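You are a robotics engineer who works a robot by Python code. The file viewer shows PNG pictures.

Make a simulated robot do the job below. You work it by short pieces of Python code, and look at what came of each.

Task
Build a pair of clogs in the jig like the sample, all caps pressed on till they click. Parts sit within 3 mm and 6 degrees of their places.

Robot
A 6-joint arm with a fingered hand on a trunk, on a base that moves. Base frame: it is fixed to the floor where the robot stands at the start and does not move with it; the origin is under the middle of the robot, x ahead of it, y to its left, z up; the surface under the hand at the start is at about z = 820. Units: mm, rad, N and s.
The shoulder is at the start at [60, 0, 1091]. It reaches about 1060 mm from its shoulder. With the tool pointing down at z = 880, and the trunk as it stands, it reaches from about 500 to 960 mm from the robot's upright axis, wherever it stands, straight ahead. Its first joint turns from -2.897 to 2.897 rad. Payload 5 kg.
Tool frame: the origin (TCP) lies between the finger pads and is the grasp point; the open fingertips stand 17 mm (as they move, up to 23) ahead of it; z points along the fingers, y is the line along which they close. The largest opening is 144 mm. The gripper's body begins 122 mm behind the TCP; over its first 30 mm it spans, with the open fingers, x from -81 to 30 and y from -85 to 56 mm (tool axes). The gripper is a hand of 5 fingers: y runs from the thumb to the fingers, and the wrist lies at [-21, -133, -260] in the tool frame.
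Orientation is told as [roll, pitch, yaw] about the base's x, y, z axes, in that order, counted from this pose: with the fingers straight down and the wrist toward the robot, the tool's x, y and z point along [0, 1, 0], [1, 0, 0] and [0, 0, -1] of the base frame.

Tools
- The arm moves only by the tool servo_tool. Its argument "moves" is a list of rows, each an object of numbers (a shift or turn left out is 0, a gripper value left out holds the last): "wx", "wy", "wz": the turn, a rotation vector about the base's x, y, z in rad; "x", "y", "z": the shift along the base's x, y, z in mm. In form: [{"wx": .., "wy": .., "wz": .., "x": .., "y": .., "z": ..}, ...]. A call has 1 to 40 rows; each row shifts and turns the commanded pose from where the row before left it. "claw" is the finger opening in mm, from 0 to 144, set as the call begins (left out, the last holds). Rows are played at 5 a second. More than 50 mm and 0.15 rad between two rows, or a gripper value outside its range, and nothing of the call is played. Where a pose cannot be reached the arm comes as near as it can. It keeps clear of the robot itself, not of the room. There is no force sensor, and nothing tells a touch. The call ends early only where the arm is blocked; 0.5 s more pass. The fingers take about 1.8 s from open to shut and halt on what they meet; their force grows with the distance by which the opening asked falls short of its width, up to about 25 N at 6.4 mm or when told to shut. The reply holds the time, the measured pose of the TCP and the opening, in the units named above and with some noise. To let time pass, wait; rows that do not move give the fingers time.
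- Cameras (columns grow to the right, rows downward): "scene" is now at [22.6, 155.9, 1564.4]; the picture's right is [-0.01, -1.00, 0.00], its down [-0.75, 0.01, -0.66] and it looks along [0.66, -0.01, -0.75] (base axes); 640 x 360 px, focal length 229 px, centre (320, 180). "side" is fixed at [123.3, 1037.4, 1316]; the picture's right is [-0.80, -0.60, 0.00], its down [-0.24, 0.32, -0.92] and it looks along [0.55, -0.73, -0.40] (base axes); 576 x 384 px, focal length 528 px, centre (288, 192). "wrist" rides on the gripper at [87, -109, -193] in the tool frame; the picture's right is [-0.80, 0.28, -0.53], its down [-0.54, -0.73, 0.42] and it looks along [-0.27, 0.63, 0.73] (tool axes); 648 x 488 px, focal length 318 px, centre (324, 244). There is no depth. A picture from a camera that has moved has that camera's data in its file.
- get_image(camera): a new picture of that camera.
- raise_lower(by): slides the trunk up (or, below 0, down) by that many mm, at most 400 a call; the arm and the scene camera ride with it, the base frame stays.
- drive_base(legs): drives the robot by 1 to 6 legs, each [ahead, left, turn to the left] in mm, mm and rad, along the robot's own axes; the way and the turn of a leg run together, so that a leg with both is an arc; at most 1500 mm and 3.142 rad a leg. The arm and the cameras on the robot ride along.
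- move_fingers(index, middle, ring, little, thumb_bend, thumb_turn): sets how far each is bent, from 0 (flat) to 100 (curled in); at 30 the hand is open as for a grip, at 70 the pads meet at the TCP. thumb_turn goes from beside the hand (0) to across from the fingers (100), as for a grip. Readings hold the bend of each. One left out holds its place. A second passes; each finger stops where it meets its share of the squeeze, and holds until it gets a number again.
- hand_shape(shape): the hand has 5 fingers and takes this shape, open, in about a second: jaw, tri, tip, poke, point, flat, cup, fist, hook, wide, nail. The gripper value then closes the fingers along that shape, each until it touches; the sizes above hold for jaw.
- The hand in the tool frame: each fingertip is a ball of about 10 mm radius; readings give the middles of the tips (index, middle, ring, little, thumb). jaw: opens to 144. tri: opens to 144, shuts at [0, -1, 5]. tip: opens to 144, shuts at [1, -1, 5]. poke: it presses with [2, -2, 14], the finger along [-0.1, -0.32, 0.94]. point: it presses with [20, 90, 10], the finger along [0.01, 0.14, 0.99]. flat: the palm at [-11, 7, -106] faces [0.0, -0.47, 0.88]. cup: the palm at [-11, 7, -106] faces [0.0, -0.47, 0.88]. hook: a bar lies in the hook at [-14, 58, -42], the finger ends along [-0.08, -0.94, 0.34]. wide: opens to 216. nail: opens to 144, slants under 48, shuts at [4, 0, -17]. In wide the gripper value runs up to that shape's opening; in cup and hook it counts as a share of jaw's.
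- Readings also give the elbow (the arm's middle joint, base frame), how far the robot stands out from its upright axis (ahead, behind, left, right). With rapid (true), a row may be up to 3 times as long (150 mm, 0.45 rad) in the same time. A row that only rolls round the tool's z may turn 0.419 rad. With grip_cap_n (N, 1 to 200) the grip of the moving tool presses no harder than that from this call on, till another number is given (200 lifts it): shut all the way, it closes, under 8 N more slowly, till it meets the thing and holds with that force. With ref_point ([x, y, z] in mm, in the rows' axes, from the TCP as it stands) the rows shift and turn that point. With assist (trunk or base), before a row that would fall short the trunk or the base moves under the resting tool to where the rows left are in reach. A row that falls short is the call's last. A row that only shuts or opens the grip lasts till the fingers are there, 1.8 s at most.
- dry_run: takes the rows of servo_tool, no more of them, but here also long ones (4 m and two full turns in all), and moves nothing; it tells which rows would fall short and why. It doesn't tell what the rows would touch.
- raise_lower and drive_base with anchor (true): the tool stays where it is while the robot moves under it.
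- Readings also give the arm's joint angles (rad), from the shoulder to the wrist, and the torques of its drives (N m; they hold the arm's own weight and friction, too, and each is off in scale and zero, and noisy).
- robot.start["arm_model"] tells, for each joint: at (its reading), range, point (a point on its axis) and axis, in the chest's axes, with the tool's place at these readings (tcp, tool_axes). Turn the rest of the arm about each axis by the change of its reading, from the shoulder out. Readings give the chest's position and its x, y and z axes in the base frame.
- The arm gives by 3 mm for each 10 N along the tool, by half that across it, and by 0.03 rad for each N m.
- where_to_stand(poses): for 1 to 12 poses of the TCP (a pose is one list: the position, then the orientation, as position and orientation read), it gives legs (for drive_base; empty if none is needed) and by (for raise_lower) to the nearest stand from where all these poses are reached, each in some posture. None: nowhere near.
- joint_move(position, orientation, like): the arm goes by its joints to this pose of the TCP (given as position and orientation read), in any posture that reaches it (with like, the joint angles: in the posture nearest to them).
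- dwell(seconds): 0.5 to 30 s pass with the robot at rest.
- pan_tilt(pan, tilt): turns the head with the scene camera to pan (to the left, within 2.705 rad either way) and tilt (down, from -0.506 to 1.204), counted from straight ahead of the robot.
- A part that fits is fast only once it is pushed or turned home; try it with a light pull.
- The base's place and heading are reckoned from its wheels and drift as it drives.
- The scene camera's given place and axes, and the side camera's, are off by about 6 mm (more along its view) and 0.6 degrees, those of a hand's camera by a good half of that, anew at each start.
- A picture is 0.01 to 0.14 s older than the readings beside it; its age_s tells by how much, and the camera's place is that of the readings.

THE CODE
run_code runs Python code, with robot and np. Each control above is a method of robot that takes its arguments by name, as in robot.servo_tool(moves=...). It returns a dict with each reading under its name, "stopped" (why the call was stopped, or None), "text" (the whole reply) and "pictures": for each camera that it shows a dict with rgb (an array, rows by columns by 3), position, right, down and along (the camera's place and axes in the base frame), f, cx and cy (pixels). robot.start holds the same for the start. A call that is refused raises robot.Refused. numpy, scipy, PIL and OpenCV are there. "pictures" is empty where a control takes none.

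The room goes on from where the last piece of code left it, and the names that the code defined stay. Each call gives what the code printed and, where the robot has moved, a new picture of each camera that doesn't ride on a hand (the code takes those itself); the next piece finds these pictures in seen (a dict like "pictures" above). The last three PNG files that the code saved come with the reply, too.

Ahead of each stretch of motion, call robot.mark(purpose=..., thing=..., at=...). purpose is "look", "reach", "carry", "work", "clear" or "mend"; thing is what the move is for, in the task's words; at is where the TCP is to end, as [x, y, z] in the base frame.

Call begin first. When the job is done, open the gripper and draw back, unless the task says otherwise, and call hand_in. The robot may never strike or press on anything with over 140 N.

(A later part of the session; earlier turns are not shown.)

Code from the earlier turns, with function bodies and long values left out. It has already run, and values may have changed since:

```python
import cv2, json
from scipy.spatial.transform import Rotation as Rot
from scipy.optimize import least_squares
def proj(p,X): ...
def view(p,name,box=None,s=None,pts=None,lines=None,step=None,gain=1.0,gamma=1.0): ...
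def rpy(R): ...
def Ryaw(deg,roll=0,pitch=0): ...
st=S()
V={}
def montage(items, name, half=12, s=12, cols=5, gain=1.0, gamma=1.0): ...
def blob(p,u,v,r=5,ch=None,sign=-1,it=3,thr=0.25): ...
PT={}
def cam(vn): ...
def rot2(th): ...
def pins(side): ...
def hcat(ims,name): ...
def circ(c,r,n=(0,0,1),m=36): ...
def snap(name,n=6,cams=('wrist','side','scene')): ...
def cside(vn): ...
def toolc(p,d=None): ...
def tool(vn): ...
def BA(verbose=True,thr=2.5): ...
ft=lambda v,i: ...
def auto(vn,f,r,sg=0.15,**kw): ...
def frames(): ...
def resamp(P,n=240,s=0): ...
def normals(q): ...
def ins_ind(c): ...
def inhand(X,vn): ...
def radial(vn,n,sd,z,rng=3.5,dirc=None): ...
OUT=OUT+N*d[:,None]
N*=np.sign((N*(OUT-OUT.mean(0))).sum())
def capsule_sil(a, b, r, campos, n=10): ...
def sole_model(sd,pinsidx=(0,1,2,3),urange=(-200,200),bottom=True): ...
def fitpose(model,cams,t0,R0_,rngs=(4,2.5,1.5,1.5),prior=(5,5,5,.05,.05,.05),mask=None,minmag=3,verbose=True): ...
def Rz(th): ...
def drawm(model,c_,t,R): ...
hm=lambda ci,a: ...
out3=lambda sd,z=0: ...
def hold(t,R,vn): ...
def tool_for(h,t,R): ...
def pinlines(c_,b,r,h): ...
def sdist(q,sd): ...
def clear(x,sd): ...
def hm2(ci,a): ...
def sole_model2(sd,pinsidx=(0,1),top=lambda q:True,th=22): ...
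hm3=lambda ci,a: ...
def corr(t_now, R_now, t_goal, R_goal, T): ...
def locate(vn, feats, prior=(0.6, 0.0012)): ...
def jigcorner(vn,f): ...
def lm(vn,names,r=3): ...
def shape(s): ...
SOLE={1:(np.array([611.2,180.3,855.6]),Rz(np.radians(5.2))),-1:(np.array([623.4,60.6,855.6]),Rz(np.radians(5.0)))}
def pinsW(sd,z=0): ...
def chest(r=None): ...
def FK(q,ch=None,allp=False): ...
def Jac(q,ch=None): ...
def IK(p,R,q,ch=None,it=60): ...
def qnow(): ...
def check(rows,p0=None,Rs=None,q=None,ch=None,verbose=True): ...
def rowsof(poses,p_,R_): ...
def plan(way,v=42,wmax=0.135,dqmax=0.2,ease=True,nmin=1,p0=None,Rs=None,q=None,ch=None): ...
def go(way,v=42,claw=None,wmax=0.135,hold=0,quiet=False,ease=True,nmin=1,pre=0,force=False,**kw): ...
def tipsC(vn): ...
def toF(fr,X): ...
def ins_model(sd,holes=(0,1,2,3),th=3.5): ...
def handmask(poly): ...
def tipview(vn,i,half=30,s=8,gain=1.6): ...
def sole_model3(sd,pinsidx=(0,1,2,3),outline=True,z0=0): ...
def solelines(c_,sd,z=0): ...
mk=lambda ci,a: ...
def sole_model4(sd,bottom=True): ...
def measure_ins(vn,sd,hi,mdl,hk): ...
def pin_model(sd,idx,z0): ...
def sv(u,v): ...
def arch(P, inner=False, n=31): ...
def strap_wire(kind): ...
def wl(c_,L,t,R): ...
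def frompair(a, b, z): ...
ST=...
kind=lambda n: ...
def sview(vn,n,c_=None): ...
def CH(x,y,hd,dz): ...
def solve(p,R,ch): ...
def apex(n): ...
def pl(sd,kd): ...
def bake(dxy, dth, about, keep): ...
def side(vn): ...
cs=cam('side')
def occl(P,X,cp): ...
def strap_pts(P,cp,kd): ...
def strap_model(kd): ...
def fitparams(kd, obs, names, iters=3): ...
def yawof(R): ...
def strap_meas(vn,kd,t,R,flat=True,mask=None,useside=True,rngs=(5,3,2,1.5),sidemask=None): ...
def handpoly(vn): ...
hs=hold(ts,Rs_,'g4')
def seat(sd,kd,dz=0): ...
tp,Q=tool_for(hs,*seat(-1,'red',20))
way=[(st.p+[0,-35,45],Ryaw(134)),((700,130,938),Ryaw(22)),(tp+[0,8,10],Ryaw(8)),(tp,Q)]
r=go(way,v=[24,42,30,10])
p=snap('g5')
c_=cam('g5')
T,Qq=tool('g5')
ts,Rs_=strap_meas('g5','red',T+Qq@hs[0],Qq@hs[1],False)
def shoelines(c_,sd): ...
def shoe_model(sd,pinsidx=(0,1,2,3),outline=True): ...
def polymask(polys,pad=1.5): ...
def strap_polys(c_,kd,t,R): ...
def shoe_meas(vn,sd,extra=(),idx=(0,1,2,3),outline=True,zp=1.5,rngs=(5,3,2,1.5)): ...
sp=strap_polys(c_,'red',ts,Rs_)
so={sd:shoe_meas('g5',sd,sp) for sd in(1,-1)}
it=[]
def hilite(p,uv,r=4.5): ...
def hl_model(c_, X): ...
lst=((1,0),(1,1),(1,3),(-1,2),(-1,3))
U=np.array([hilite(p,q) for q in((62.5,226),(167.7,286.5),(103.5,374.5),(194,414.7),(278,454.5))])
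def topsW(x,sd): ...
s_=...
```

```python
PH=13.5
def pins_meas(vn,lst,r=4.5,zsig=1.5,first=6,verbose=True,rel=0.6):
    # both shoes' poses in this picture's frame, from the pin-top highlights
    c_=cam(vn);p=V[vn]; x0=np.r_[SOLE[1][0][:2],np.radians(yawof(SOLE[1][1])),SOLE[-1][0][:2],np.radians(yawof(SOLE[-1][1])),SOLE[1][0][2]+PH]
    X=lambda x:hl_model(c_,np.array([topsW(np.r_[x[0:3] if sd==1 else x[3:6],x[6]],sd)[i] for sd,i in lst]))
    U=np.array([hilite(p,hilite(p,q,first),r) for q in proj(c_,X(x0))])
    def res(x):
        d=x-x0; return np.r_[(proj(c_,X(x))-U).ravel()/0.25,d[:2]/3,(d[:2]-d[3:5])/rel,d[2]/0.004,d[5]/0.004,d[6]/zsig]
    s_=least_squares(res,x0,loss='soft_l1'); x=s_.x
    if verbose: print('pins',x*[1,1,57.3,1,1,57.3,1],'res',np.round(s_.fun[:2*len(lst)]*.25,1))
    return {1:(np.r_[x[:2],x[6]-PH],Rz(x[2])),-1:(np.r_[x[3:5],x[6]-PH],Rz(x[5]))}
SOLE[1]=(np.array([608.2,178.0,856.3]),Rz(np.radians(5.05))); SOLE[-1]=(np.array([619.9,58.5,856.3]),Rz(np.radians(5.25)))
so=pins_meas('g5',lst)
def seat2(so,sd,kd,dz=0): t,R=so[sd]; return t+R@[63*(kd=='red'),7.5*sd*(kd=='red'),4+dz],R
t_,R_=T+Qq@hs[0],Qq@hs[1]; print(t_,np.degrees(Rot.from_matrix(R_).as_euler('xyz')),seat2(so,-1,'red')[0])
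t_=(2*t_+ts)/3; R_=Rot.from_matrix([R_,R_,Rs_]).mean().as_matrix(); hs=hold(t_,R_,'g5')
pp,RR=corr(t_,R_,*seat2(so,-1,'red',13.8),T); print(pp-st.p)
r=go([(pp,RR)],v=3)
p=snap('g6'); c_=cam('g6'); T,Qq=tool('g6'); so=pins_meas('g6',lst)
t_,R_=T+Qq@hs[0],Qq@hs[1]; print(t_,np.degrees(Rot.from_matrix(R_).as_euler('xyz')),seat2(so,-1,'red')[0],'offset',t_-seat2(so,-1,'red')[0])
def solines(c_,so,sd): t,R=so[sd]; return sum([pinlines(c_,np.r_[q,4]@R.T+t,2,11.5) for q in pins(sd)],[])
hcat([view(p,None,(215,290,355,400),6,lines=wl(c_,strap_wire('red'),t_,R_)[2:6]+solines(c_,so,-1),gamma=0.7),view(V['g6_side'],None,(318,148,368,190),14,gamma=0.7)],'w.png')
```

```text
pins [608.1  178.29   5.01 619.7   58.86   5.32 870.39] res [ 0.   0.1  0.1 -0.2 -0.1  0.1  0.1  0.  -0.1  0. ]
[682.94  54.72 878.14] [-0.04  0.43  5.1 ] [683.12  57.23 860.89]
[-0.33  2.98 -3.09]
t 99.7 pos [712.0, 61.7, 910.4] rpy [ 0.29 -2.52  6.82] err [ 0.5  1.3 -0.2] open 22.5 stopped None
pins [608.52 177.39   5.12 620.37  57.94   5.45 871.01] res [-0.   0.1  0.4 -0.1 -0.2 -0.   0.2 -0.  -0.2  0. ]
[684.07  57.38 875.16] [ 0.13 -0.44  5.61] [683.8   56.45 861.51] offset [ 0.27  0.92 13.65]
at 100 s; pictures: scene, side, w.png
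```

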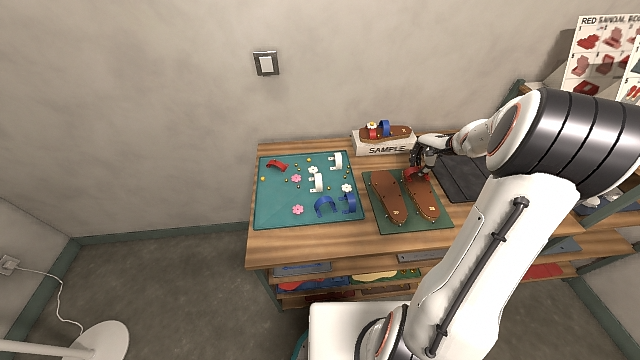

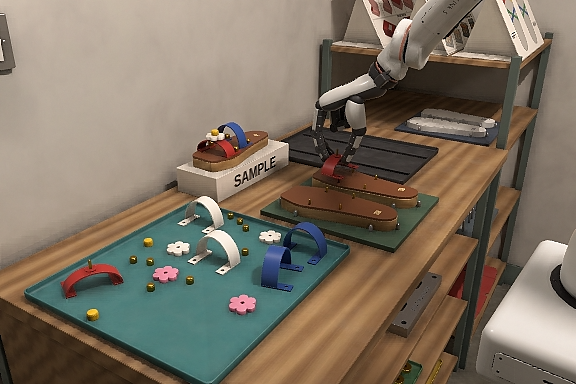

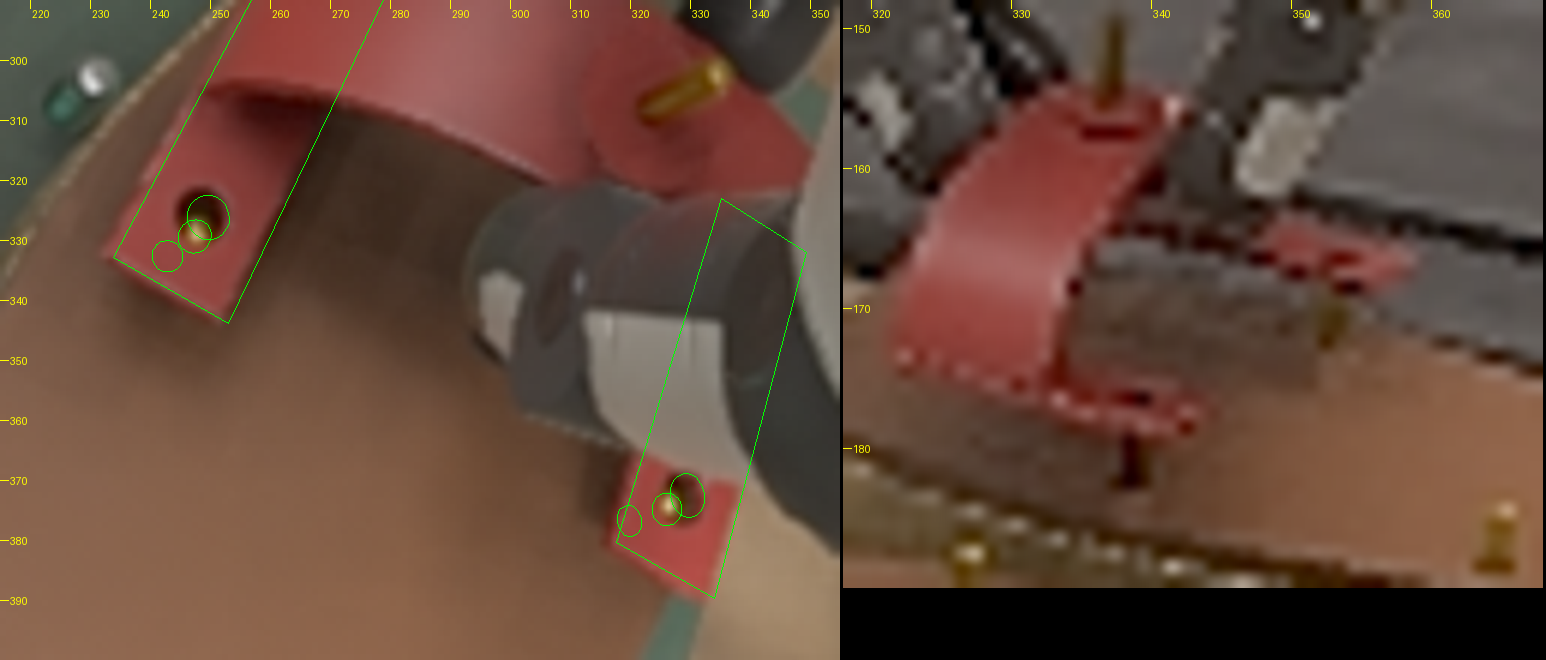

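```python
tq0=r['joint torques']
r=go([(st.p+[-0.3,-1.3,-1.0],None),(st.p+[-0.3,-1.3,-13.4],None)],v=[1.8,3.2],ease=False); print(r['fingertips'],r['joint torques'],tq0)
p=snap('g7'); c_=cam('g7'); T,Qq=tool('g7'); so=pins_meas('g7',lst)
t_,R_=T+Qq@hs[0],Qq@hs[1]; print('offset',t_-seat2(so,-1,'red')[0])
hcat([view(p,None,(215,270,365,400),5.5,lines=wl(c_,strap_wire('red'),t_,R_)[2:6:2],gamma=0.7),view(V['g7_side'],None,(318,148,368,190),14,gamma=0.7)],'w.png')
```

```text
t 101.0 pos [711.4, 59.9, 896.7] rpy [ 0.4  -2.52  6.82] err [ 0.2  0.8 -0.5] open 22.5 stopped None
[[13.4, 20.3, 5.5], [-13.3, 19.8, 6.5], [-34.9, -6.6, -93.0], [-51.6, -9.1, -100.2], [1.7, -24.1, 3.8]] [0.51, -27.8, 0.48, -15.37, 1.45, -0.04, 0.0] [-0.15, -28.02, 0.06, -16.08, 1.7, -0.02, 0.15]
pins [608.56 177.88   5.16 619.87  58.36   5.36 870.73] res [ 0.   0.   0.1 -0.1 -0.1  0.1  0.2  0.  -0.2 -0. ]
offset [-0.12 -0.06  0.81]
at 101 s; pictures: scene, side, w.png
```

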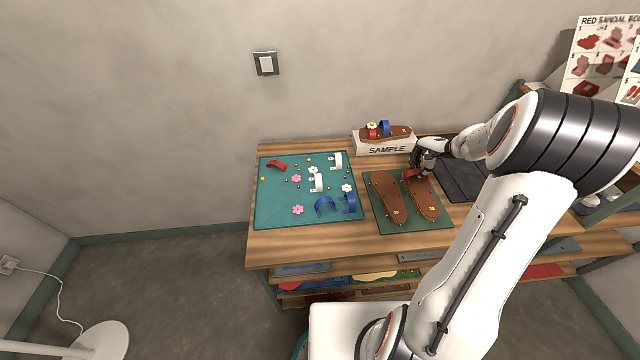

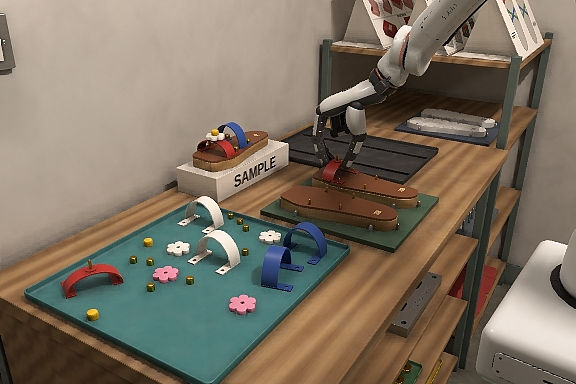

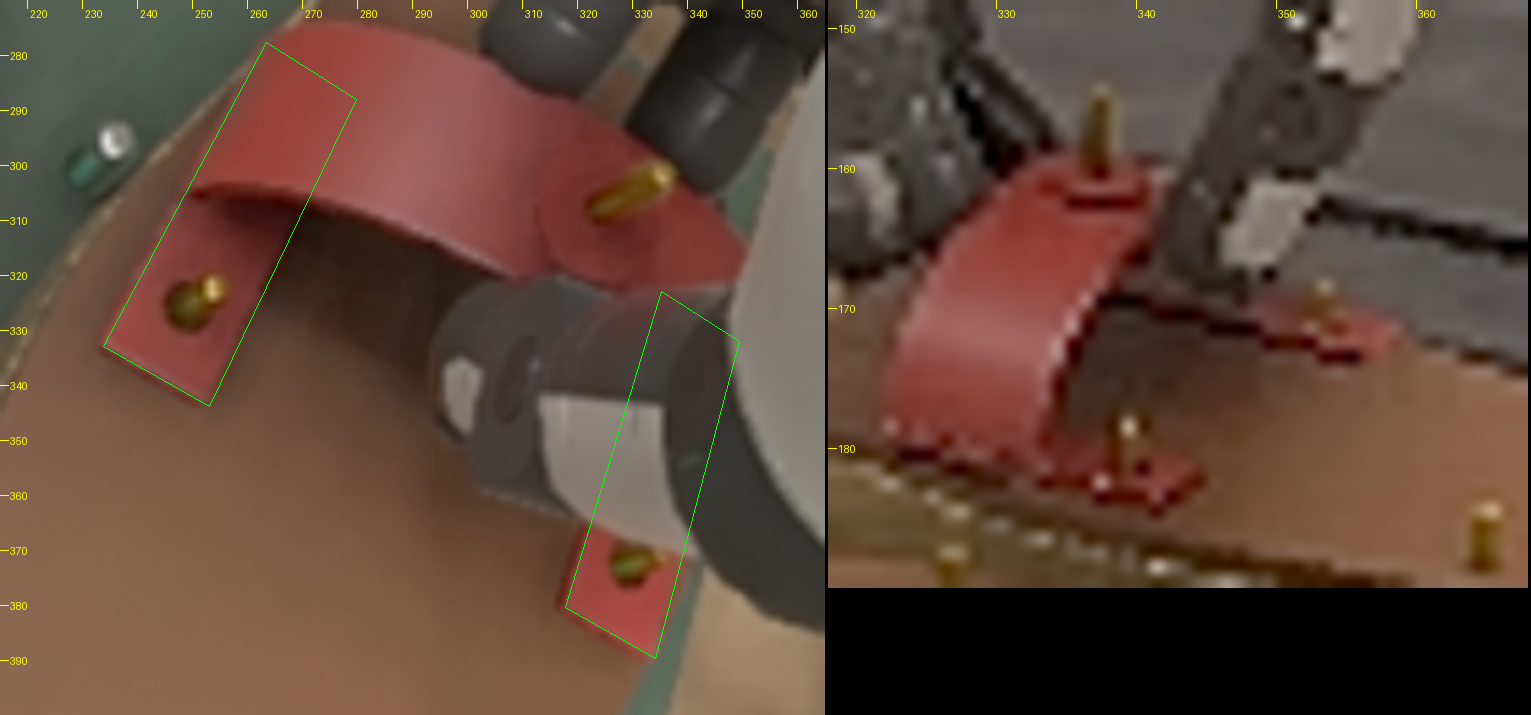

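```python
robot.mark(purpose="clear",thing="red toe strap",at=[712,60,935])
r=go([(st.p+[0,0,-0.6],None)],claw=46,hold=2)
a=ST['r1'][0]+ST['r1'][1]@[26.5,0,0]
robot.mark(purpose="reach",thing="second red toe strap",at=[float(a[0]),float(a[1]),860])
way=[(st.p+[0,0,30],None),(st.p+[8,50,48],Ryaw(3)),(np.r_[a[:2],930]+[-8,-50,0],Ryaw(-20)),(np.r_[a[:2],905],Ryaw(-22.5))]
print(plan(way,v=[20,40,45,25])[3])
r=go(way,v=[20,40,45,25])
p=snap('h0'); c_=cam('h0'); ts,Rs_=strap_meas('h0','red',*ST['r1'])
print(((tipsC('h0')[[0,1,4]]-ts)@Rs_).round(1).tolist())
hcat([view(p,None,(120,210,420,488),3,lines=wl(c_,strap_wire('red'),ts,Rs_),gamma=0.8),view(V['h0_side'],None,(300,145,400,225),7,gamma=0.8)],'w.png')
```

```text
t 103.1 pos [711.5, 61.4, 896.4] rpy [ 0.34 -2.41  6.82] err [ 0.3  2.3 -0.2] open 43.7 stopped None
{'n': 21, 'err': np.float64(0.0), 'q6': np.float64(0.32), 'marg': np.float64(0.66), 'q': array([-0.59,  0.82,  1.18, -0.98,  1.02,  1.1 ])}
t 108.4 pos [811.8, 639.0, 904.5] rpy [ -0.17  -0.23 -22.63] err [ 1.7 -0.1 -0.5] open 43.7 stopped None
fit [833.73 631.08 823.19] rpy [ -0.     0.   157.84] n 70 med px 0.16 sd [0.25 0.29 0.63 0.   0.   0.16]
[[-8.0, -10.7, 74.5], [-7.5, 14.1, 74.8], [60.0, 0.0, 77.0]]
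at 108 s; pictures: scene, side, w.png
```

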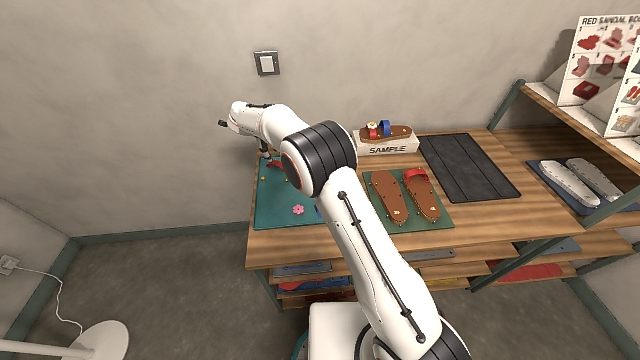

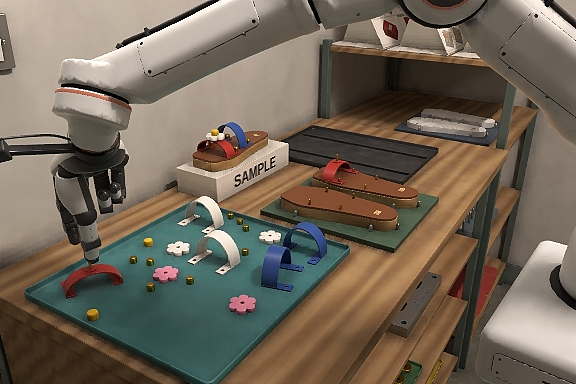

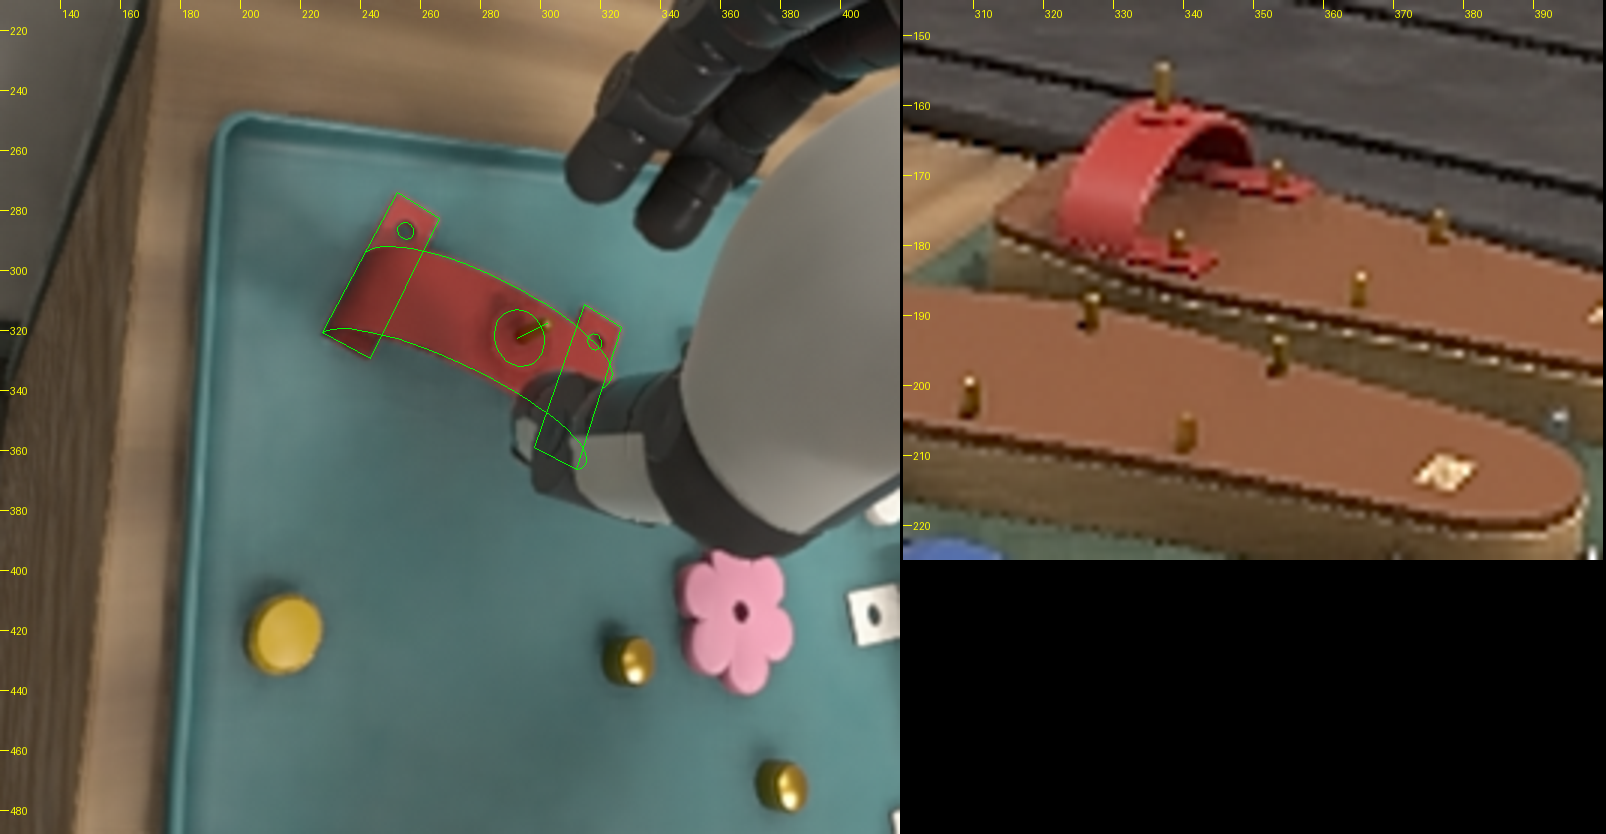

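```python
r=go([(st.p+Rs_@[0.6,-0.7,0]+[0,0,-45.8],None)],v=14)
r=go([(st.p,None)],claw=8,hold=4,grip_cap_n=9); print(r['fingertips'])
p=snap('h1')
robot.mark(purpose="carry",thing="second red toe strap",at=[698,193,896])
r=go([(st.p+[0,0,8],None),(st.p+[-2,-4,32],None)],v=[6,14]); print(r['fingertips'])
p=snap('h2')
t3,R3=strap_meas('h1','red',ts,Rs_,False); print(((tipsC('h1')[[0,1,4]]-t3)@R3).round(1).tolist())
hs=hold(t3,R3,'h1'); T,Qq=tool('h2'); ts,Rs_=strap_meas('h2','red',T+Qq@hs[0],Qq@hs[1],False); print(((tipsC('h2')[[0,1,4]]-ts)@Rs_).round(1).tolist())
hcat([view(V['h2'],None,(210,220,400,400),4.2,lines=wl(cam('h2'),strap_wire('red'),ts,Rs_),gamma=0.8),view(V['h2_side'],None,(45,220,140,300),8,lines=wl(cs,strap_wire('red'),ts,Rs_),gamma=0.8)],'w.png')
```

```text
t 109.8 pos [810.6, 640.1, 858.9] rpy [ -0.17  -0.11 -22.63] err [ 0.8  0.1 -0.3] open 43.7 stopped None
t 111.8 pos [810.2, 641.2, 859.2] rpy [ -0.17  -0.23 -22.63] err [ 0.4  1.2 -0. ] open 25.1 stopped None
[[11.9, 22.2, 5.2], [-12.0, 21.7, 4.7], [-34.8, -8.2, -92.5], [-51.7, -7.8, -98.8], [0.2, -22.9, 4.5]]
t 113.3 pos [807.1, 637.4, 891.4] rpy [ -0.17  -0.23 -22.63] err [-0.7  1.4  0.2] open 25.1 stopped None
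[[11.9, 22.2, 5.2], [-12.0, 21.7, 4.7], [-34.8, -7.8, -93.4], [-52.5, -7.6, -100.8], [0.2, -22.9, 4.5]]
fit [833.79 628.44 825.67] rpy [  0.69  -1.1  156.91] n 38 med px 0.11 sd [0.94 0.84 2.27 1.08 0.51 0.33]
[[4.6, -11.9, 27.7], [5.0, 12.0, 28.0], [49.6, 0.0, 27.4]]
fit [832.34 626.31 856.74] rpy [  1.14   0.53 157.27] n 44 med px 0.16 sd [0.68 0.56 1.65 0.82 0.35 0.35]
[[4.4, -11.9, 28.5], [4.9, 12.0, 28.6], [49.5, -0.1, 29.3]]
at 113 s; pictures: scene, side, w.png
```

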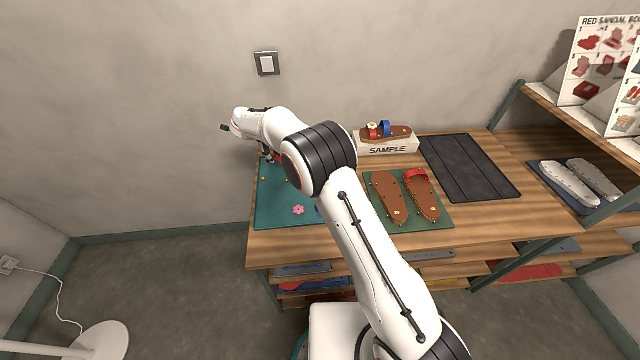

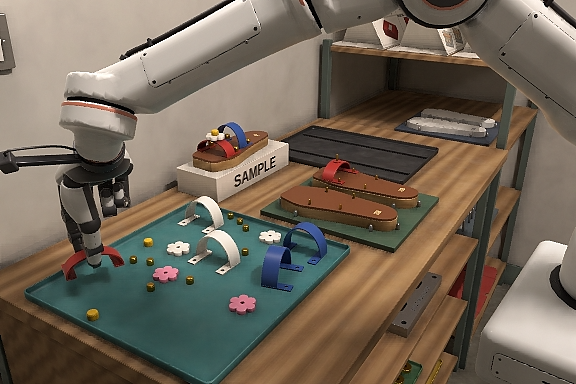

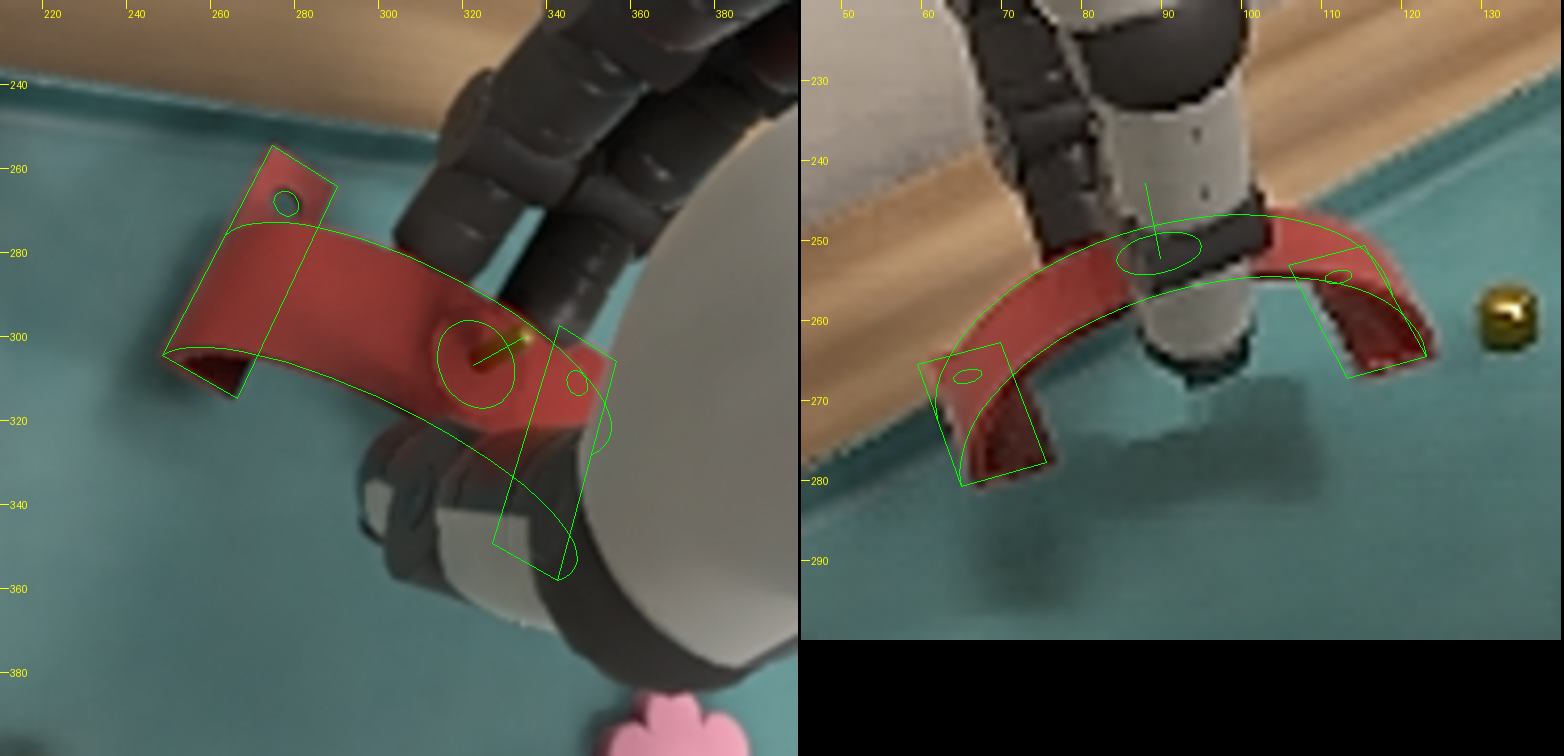

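```python
def thumbpoly(vn):
    c_=cam(vn); th=proj(c_,tipsC(vn)[4])
    return np.array([(648,140),(400,240),(358,280),(348,305),(346,320),th+[8,-19],th+[-8,-18],th+[-19,-6],th+[-18,13],th+[-8,24],th+[30,34],th+[55,45],(400,402),(497,330),(648,488)],float)
def strap_hand(vn,kd,t,R,zs=0.8,tilt=0.02): return fitpose(strap_model(kd),[cam(vn)],t,R,mask=handmask(thumbpoly(vn)),prior=(3,3,zs*2,tilt*2,tilt*2,.08),rngs=(3,2,1.5),minmag=4)
T1,Q1=tool('h1'); t3,R3=strap_hand('h1','red',np.r_[t3[:2],T1[2]-34.0],Rz(np.radians(157.3))); print(T1,((tipsC('h1')[[0,1,4]]-t3)@R3).round(1).tolist())
hs=hold(t3,R3,'h1'); T,Qq=tool('h2'); ts,Rs_=strap_hand('h2','red',T+Qq@hs[0],Qq@hs[1]); hs=hold(ts,Rs_,'h2'); print(((tipsC('h2')[[0,1,4]]-ts)@Rs_).round(1).tolist())
tp,Q=tool_for(hs,*seat(1,'red',20)); print(tp,np.degrees(rpy(Q)))
way=[(st.p+[-15,-45,42],Ryaw(-32)),((720,390,938),Ryaw(-100)),(tp+[2,14,14],Ryaw(-170)),(tp,Q)]
print(plan(way,v=[24,42,42,10])[3])
r=go(way,v=[24,42,42,10]); print(r['fingertips'],r['joint angles'])
p=snap('h3'); c_=cam('h3'); T,Qq=tool('h3'); t_,R_=T+Qq@hs[0],Qq@hs[1]
view(p,'w.png',(100,120,460,440),lines=wl(c_,strap_wire('red'),t_,R_)+solines(c_,SOLE,1)+solines(c_,SOLE,-1),gamma=0.8)
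```

```text
fit [834.47 627.84 824.5 ] rpy [  0.92  -0.07 156.97] n 53 med px 0.15 sd [0.36 0.28 0.65 0.32 0.21 0.22]
[809.8  638.96 858.52] [[4.9, -12.1, 29.0], [5.3, 11.8, 29.2], [50.0, -0.2, 29.4]]
fit [832.5  626.11 856.01] rpy [  0.83   0.25 157.13] n 57 med px 0.17 sd [0.38 0.28 0.68 0.34 0.22 0.26]
[[4.8, -12.2, 29.1], [5.3, 11.7, 29.4], [49.9, -0.3, 29.8]]
[697.2  193.27 914.56] [   0.62    0.08 -174.75]
{'n': 24, 'err': np.float64(0.0), 'q6': np.float64(0.99), 'marg': np.float64(0.43), 'q': array([ 0.09,  0.94,  0.95, -1.04,  2.41,  2.04])}
t 119.2 pos [698.2, 195.4, 913.6] rpy [   0.46   -0.17 -174.64] err [ 1.   2.1 -1. ] open 25.6 stopped None
[[12.4, 22.2, 5.8], [-13.3, 22.6, 6.4], [-35.8, -5.8, -93.2], [-52.5, -7.6, -100.8], [0.2, -22.9, 4.5]] [0.091, 0.955, 0.0, 0.929, -1.058, 2.431, 2.025]
at 119 s; pictures: scene, side, w.png
```

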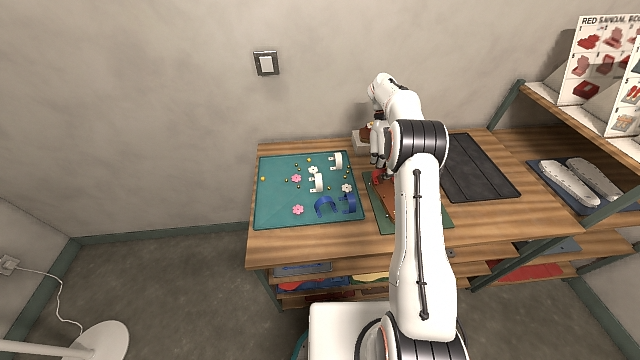

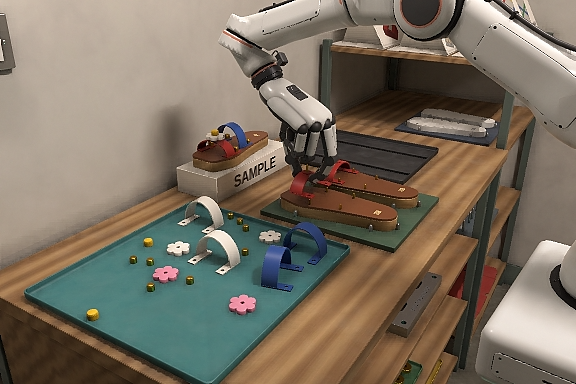

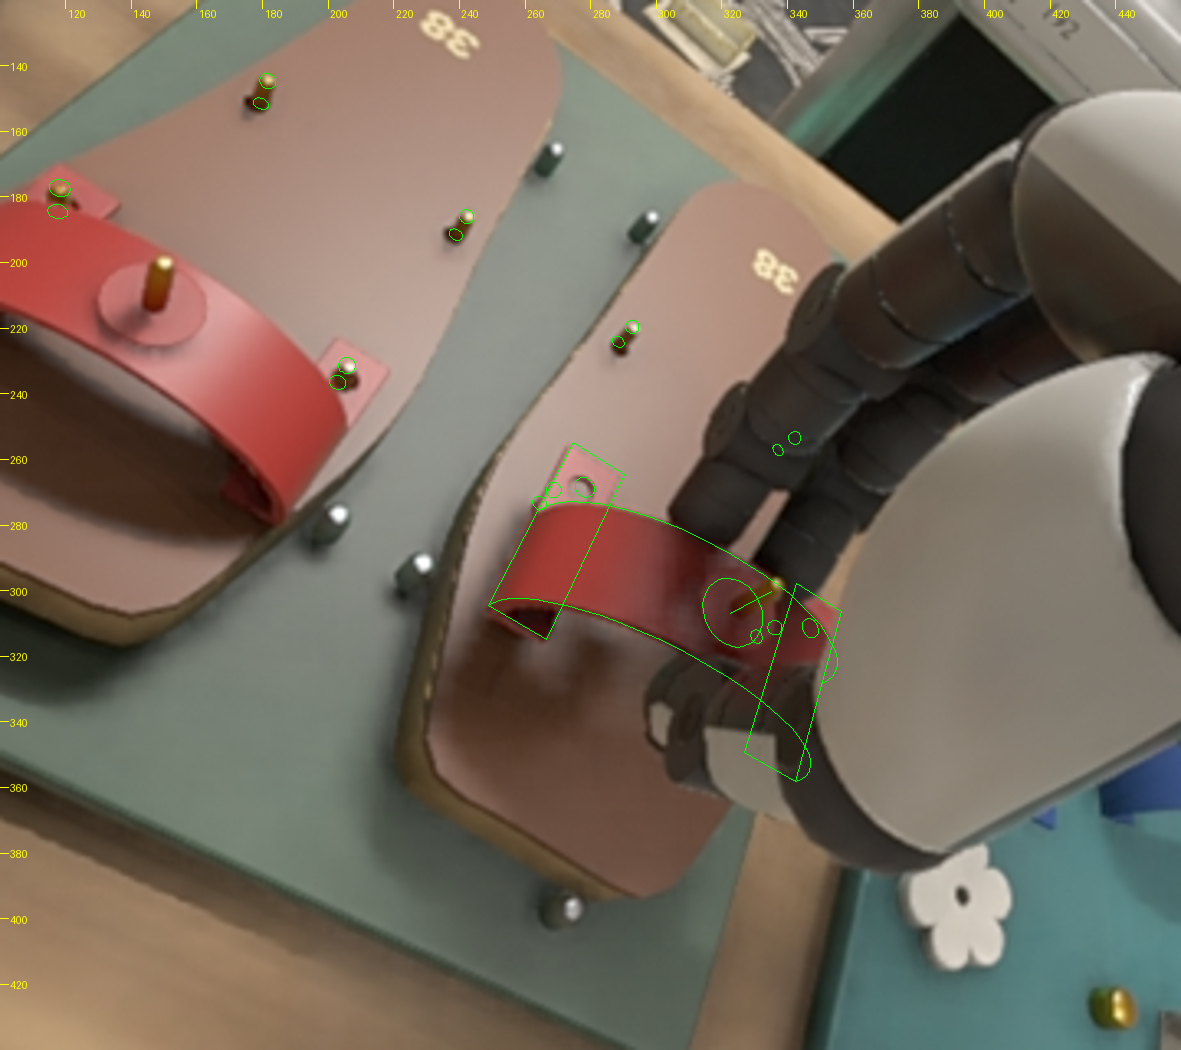

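```python
lst=((1,3),(-1,0),(-1,1),(-1,2),(-1,3)); so=pins_meas('h3',lst,r=3.5,first=4)
ts,Rs_=strap_hand('h3','red',t_,R_); print(t_,np.degrees(Rot.from_matrix(R_).as_euler('xyz')),'offset',ts-seat2(so,1,'red')[0])
hcat([view(V['h2'],None,(240,245,365,335),6,gamma=0.8),view(p,None,(240,245,365,335),6,lines=wl(c_,strap_wire('red'),ts,Rs_),gamma=0.8)],'w.png')
view(V['h3_side'],'sd.png',(280,160,345,215),12,lines=wl(cs,strap_wire('red'),ts,Rs_)[2:6]+solines(cs,so,1),gamma=0.7)
```

```text
pins [609.05 178.75   5.07 620.56  59.22   5.47 870.12] res [ 0.  -0.   0.  -0.1 -0.1 -0.1 -0.   0.   0.1  0.5]
fit [671.73 195.48 879.18] rpy [-0.43 -0.95  6.07] n 44 med px 0.15 sd [0.5  0.19 0.71 0.48 0.45 0.32]
[671.02 195.91 879.06] [0.18 0.31 5.17] offset [ 0.58  3.7  18.56]
at 119 s; pictures: w.png, sd.png
```

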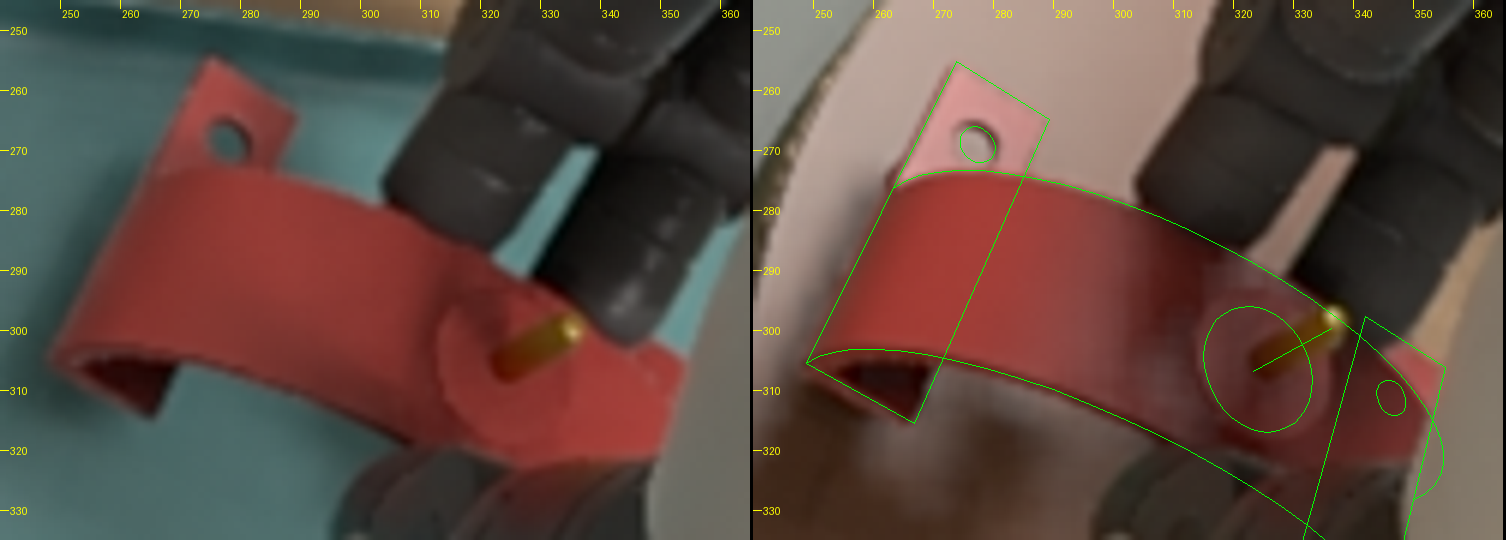

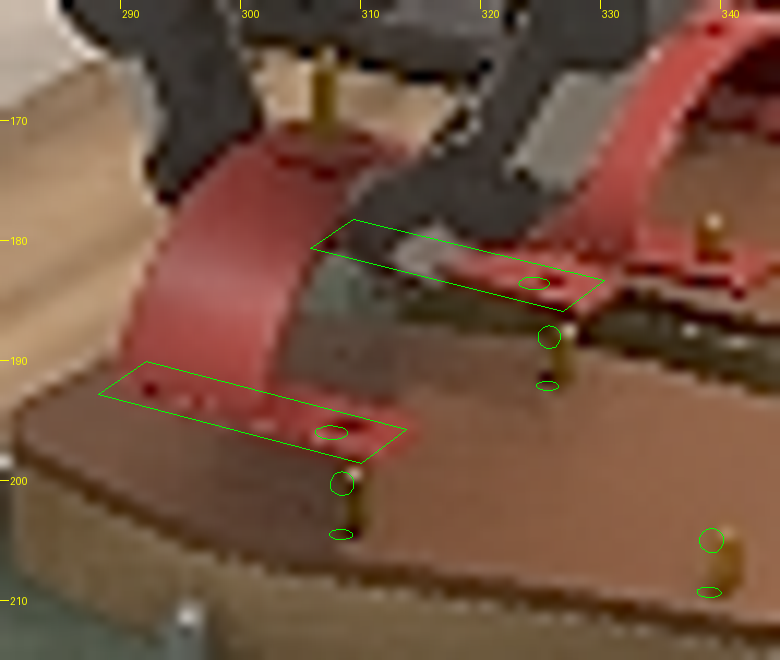

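```python
Rs2=Rz(np.radians(5.8))@Rot.from_euler('xy',[-0.3,-1.8],degrees=True).as_matrix()
hs=hold(ts,Rs2,'h3')
pp,RR=corr(ts,Rs2,*seat2(so,1,'red',13.8),T); print(pp-st.p)
r=go([(pp,RR)],v=3)
p=snap('h4'); c_=cam('h4'); T,Qq=tool('h4'); so=pins_meas('h4',lst,r=3.5,first=4)
t_,R_=T+Qq@hs[0],Qq@hs[1]; ts,Rs_=strap_hand('h4','red',t_,R_); print('offset',t_-seat2(so,1,'red')[0],ts-seat2(so,1,'red')[0])
hcat([view(p,None,(245,245,365,335),7,lines=wl(c_,strap_wire('red'),ts,Rs_)[2:6]+solines(c_,so,1),gamma=0.8),view(V['h4_side'],None,(285,170,340,215),13,gamma=0.7)],'w.png')
```

```text
[ 0.51 -4.12 -5.61]
t 120.2 pos [699.2, 191.8, 908.1] rpy [   0.34   -1.55 -175.38] err [ 1.5  2.6 -0.8] open 25.6 stopped None
pins [609.26 178.14   5.06 620.86  58.46   5.41 869.15] res [-0.  -0.   0.  -0.1 -0.1  0.   0.   0.1  0.1  0. ]
fit [671.14 190.31 873.91] rpy [-0.23  0.27  5.06] n 48 med px 0.16 sd [0.47 0.17 0.66 0.39 0.29 0.26]
offset [-0.32 -0.88 14.31] [-0.21 -0.86 14.27]
at 120 s; pictures: scene, side, w.png
```

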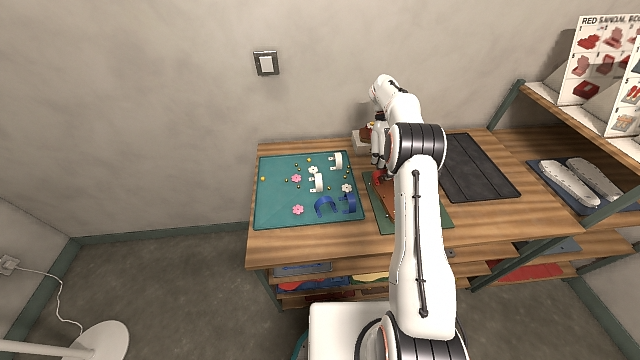

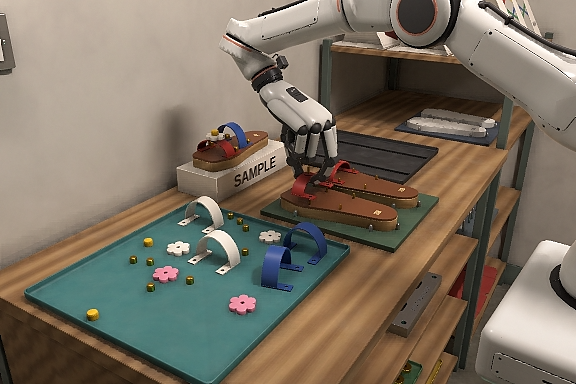

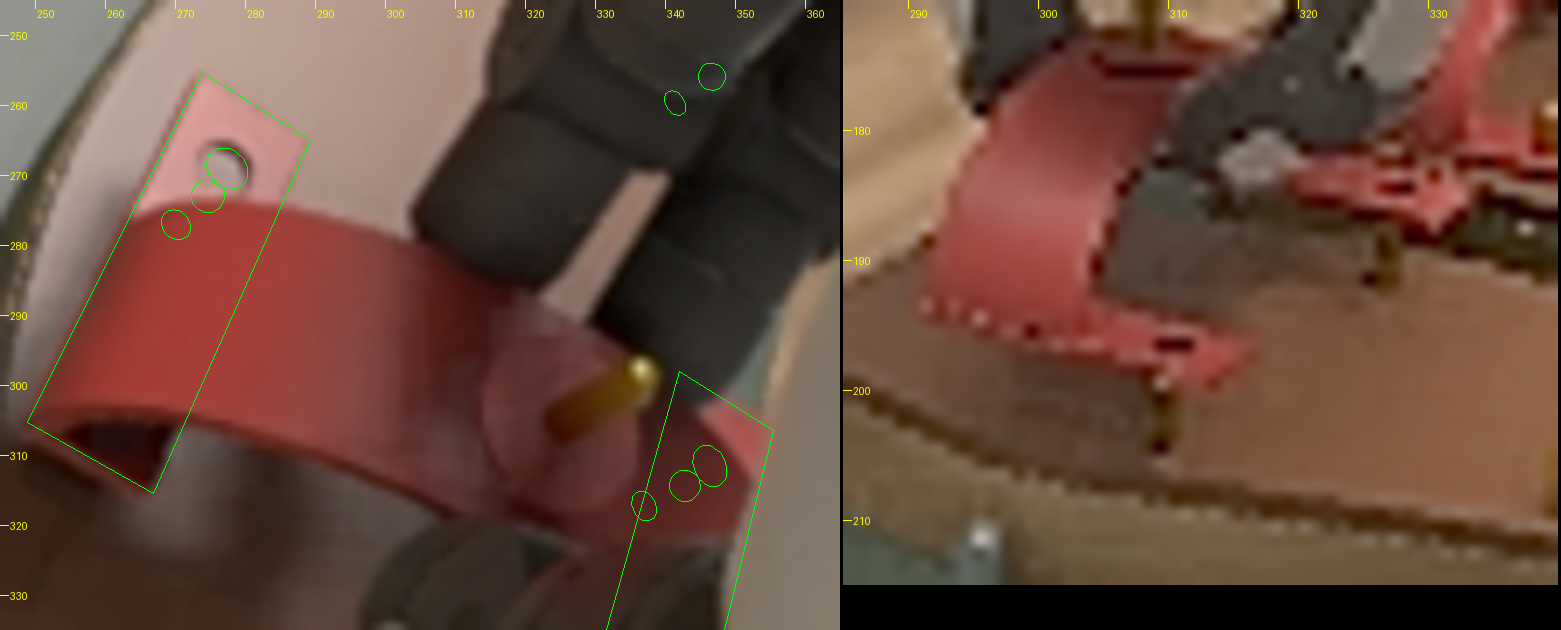

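```python
tq0=r['joint torques']; hs=hold(ts,Rs_,'h4')
r=go([(st.p+[0.8,1.0,-1.2],None),(st.p+[0.8,1.0,-13.6],None)],v=[1.8,3.2],ease=False); print(r['fingertips'],r['joint torques'],tq0)
p=snap('h5'); c_=cam('h5'); T,Qq=tool('h5'); so=pins_meas('h5',lst,r=3.5,first=4)
t_,R_=T+Qq@hs[0],Qq@hs[1]; print('offset',t_-seat2(so,1,'red')[0])
hcat([view(p,None,(245,245,365,335),7,lines=wl(c_,strap_wire('red'),t_,R_)[2:6:2],gamma=0.8),view(V['h5_side'],None,(285,170,340,215),13,gamma=0.7)],'w.png')
```

```text
t 121.5 pos [700.1, 191.2, 895.3] rpy [   0.46   -1.66 -175.27] err [ 1.6  1.  -0. ] open 25.6 stopped None
[[12.4, 22.2, 5.8], [-13.3, 22.6, 6.4], [-35.8, -5.8, -93.2], [-52.5, -7.6, -100.8], [0.2, -22.9, 4.5]] [0.25, -35.66, 0.41, -13.3, -0.67, 0.74, 0.09] [-0.1, -35.0, 0.25, -13.9, -0.56, 0.63, 0.14]
pins [608.61 177.82   5.06 620.23  58.35   5.42 870.  ] res [ 0.  -0.   0.1  0.  -0.1 -0.2 -0.1 -0.   0.1  0.3]
offset [1.16 0.22 0.06]
at 122 s; pictures: scene, side, w.png
```

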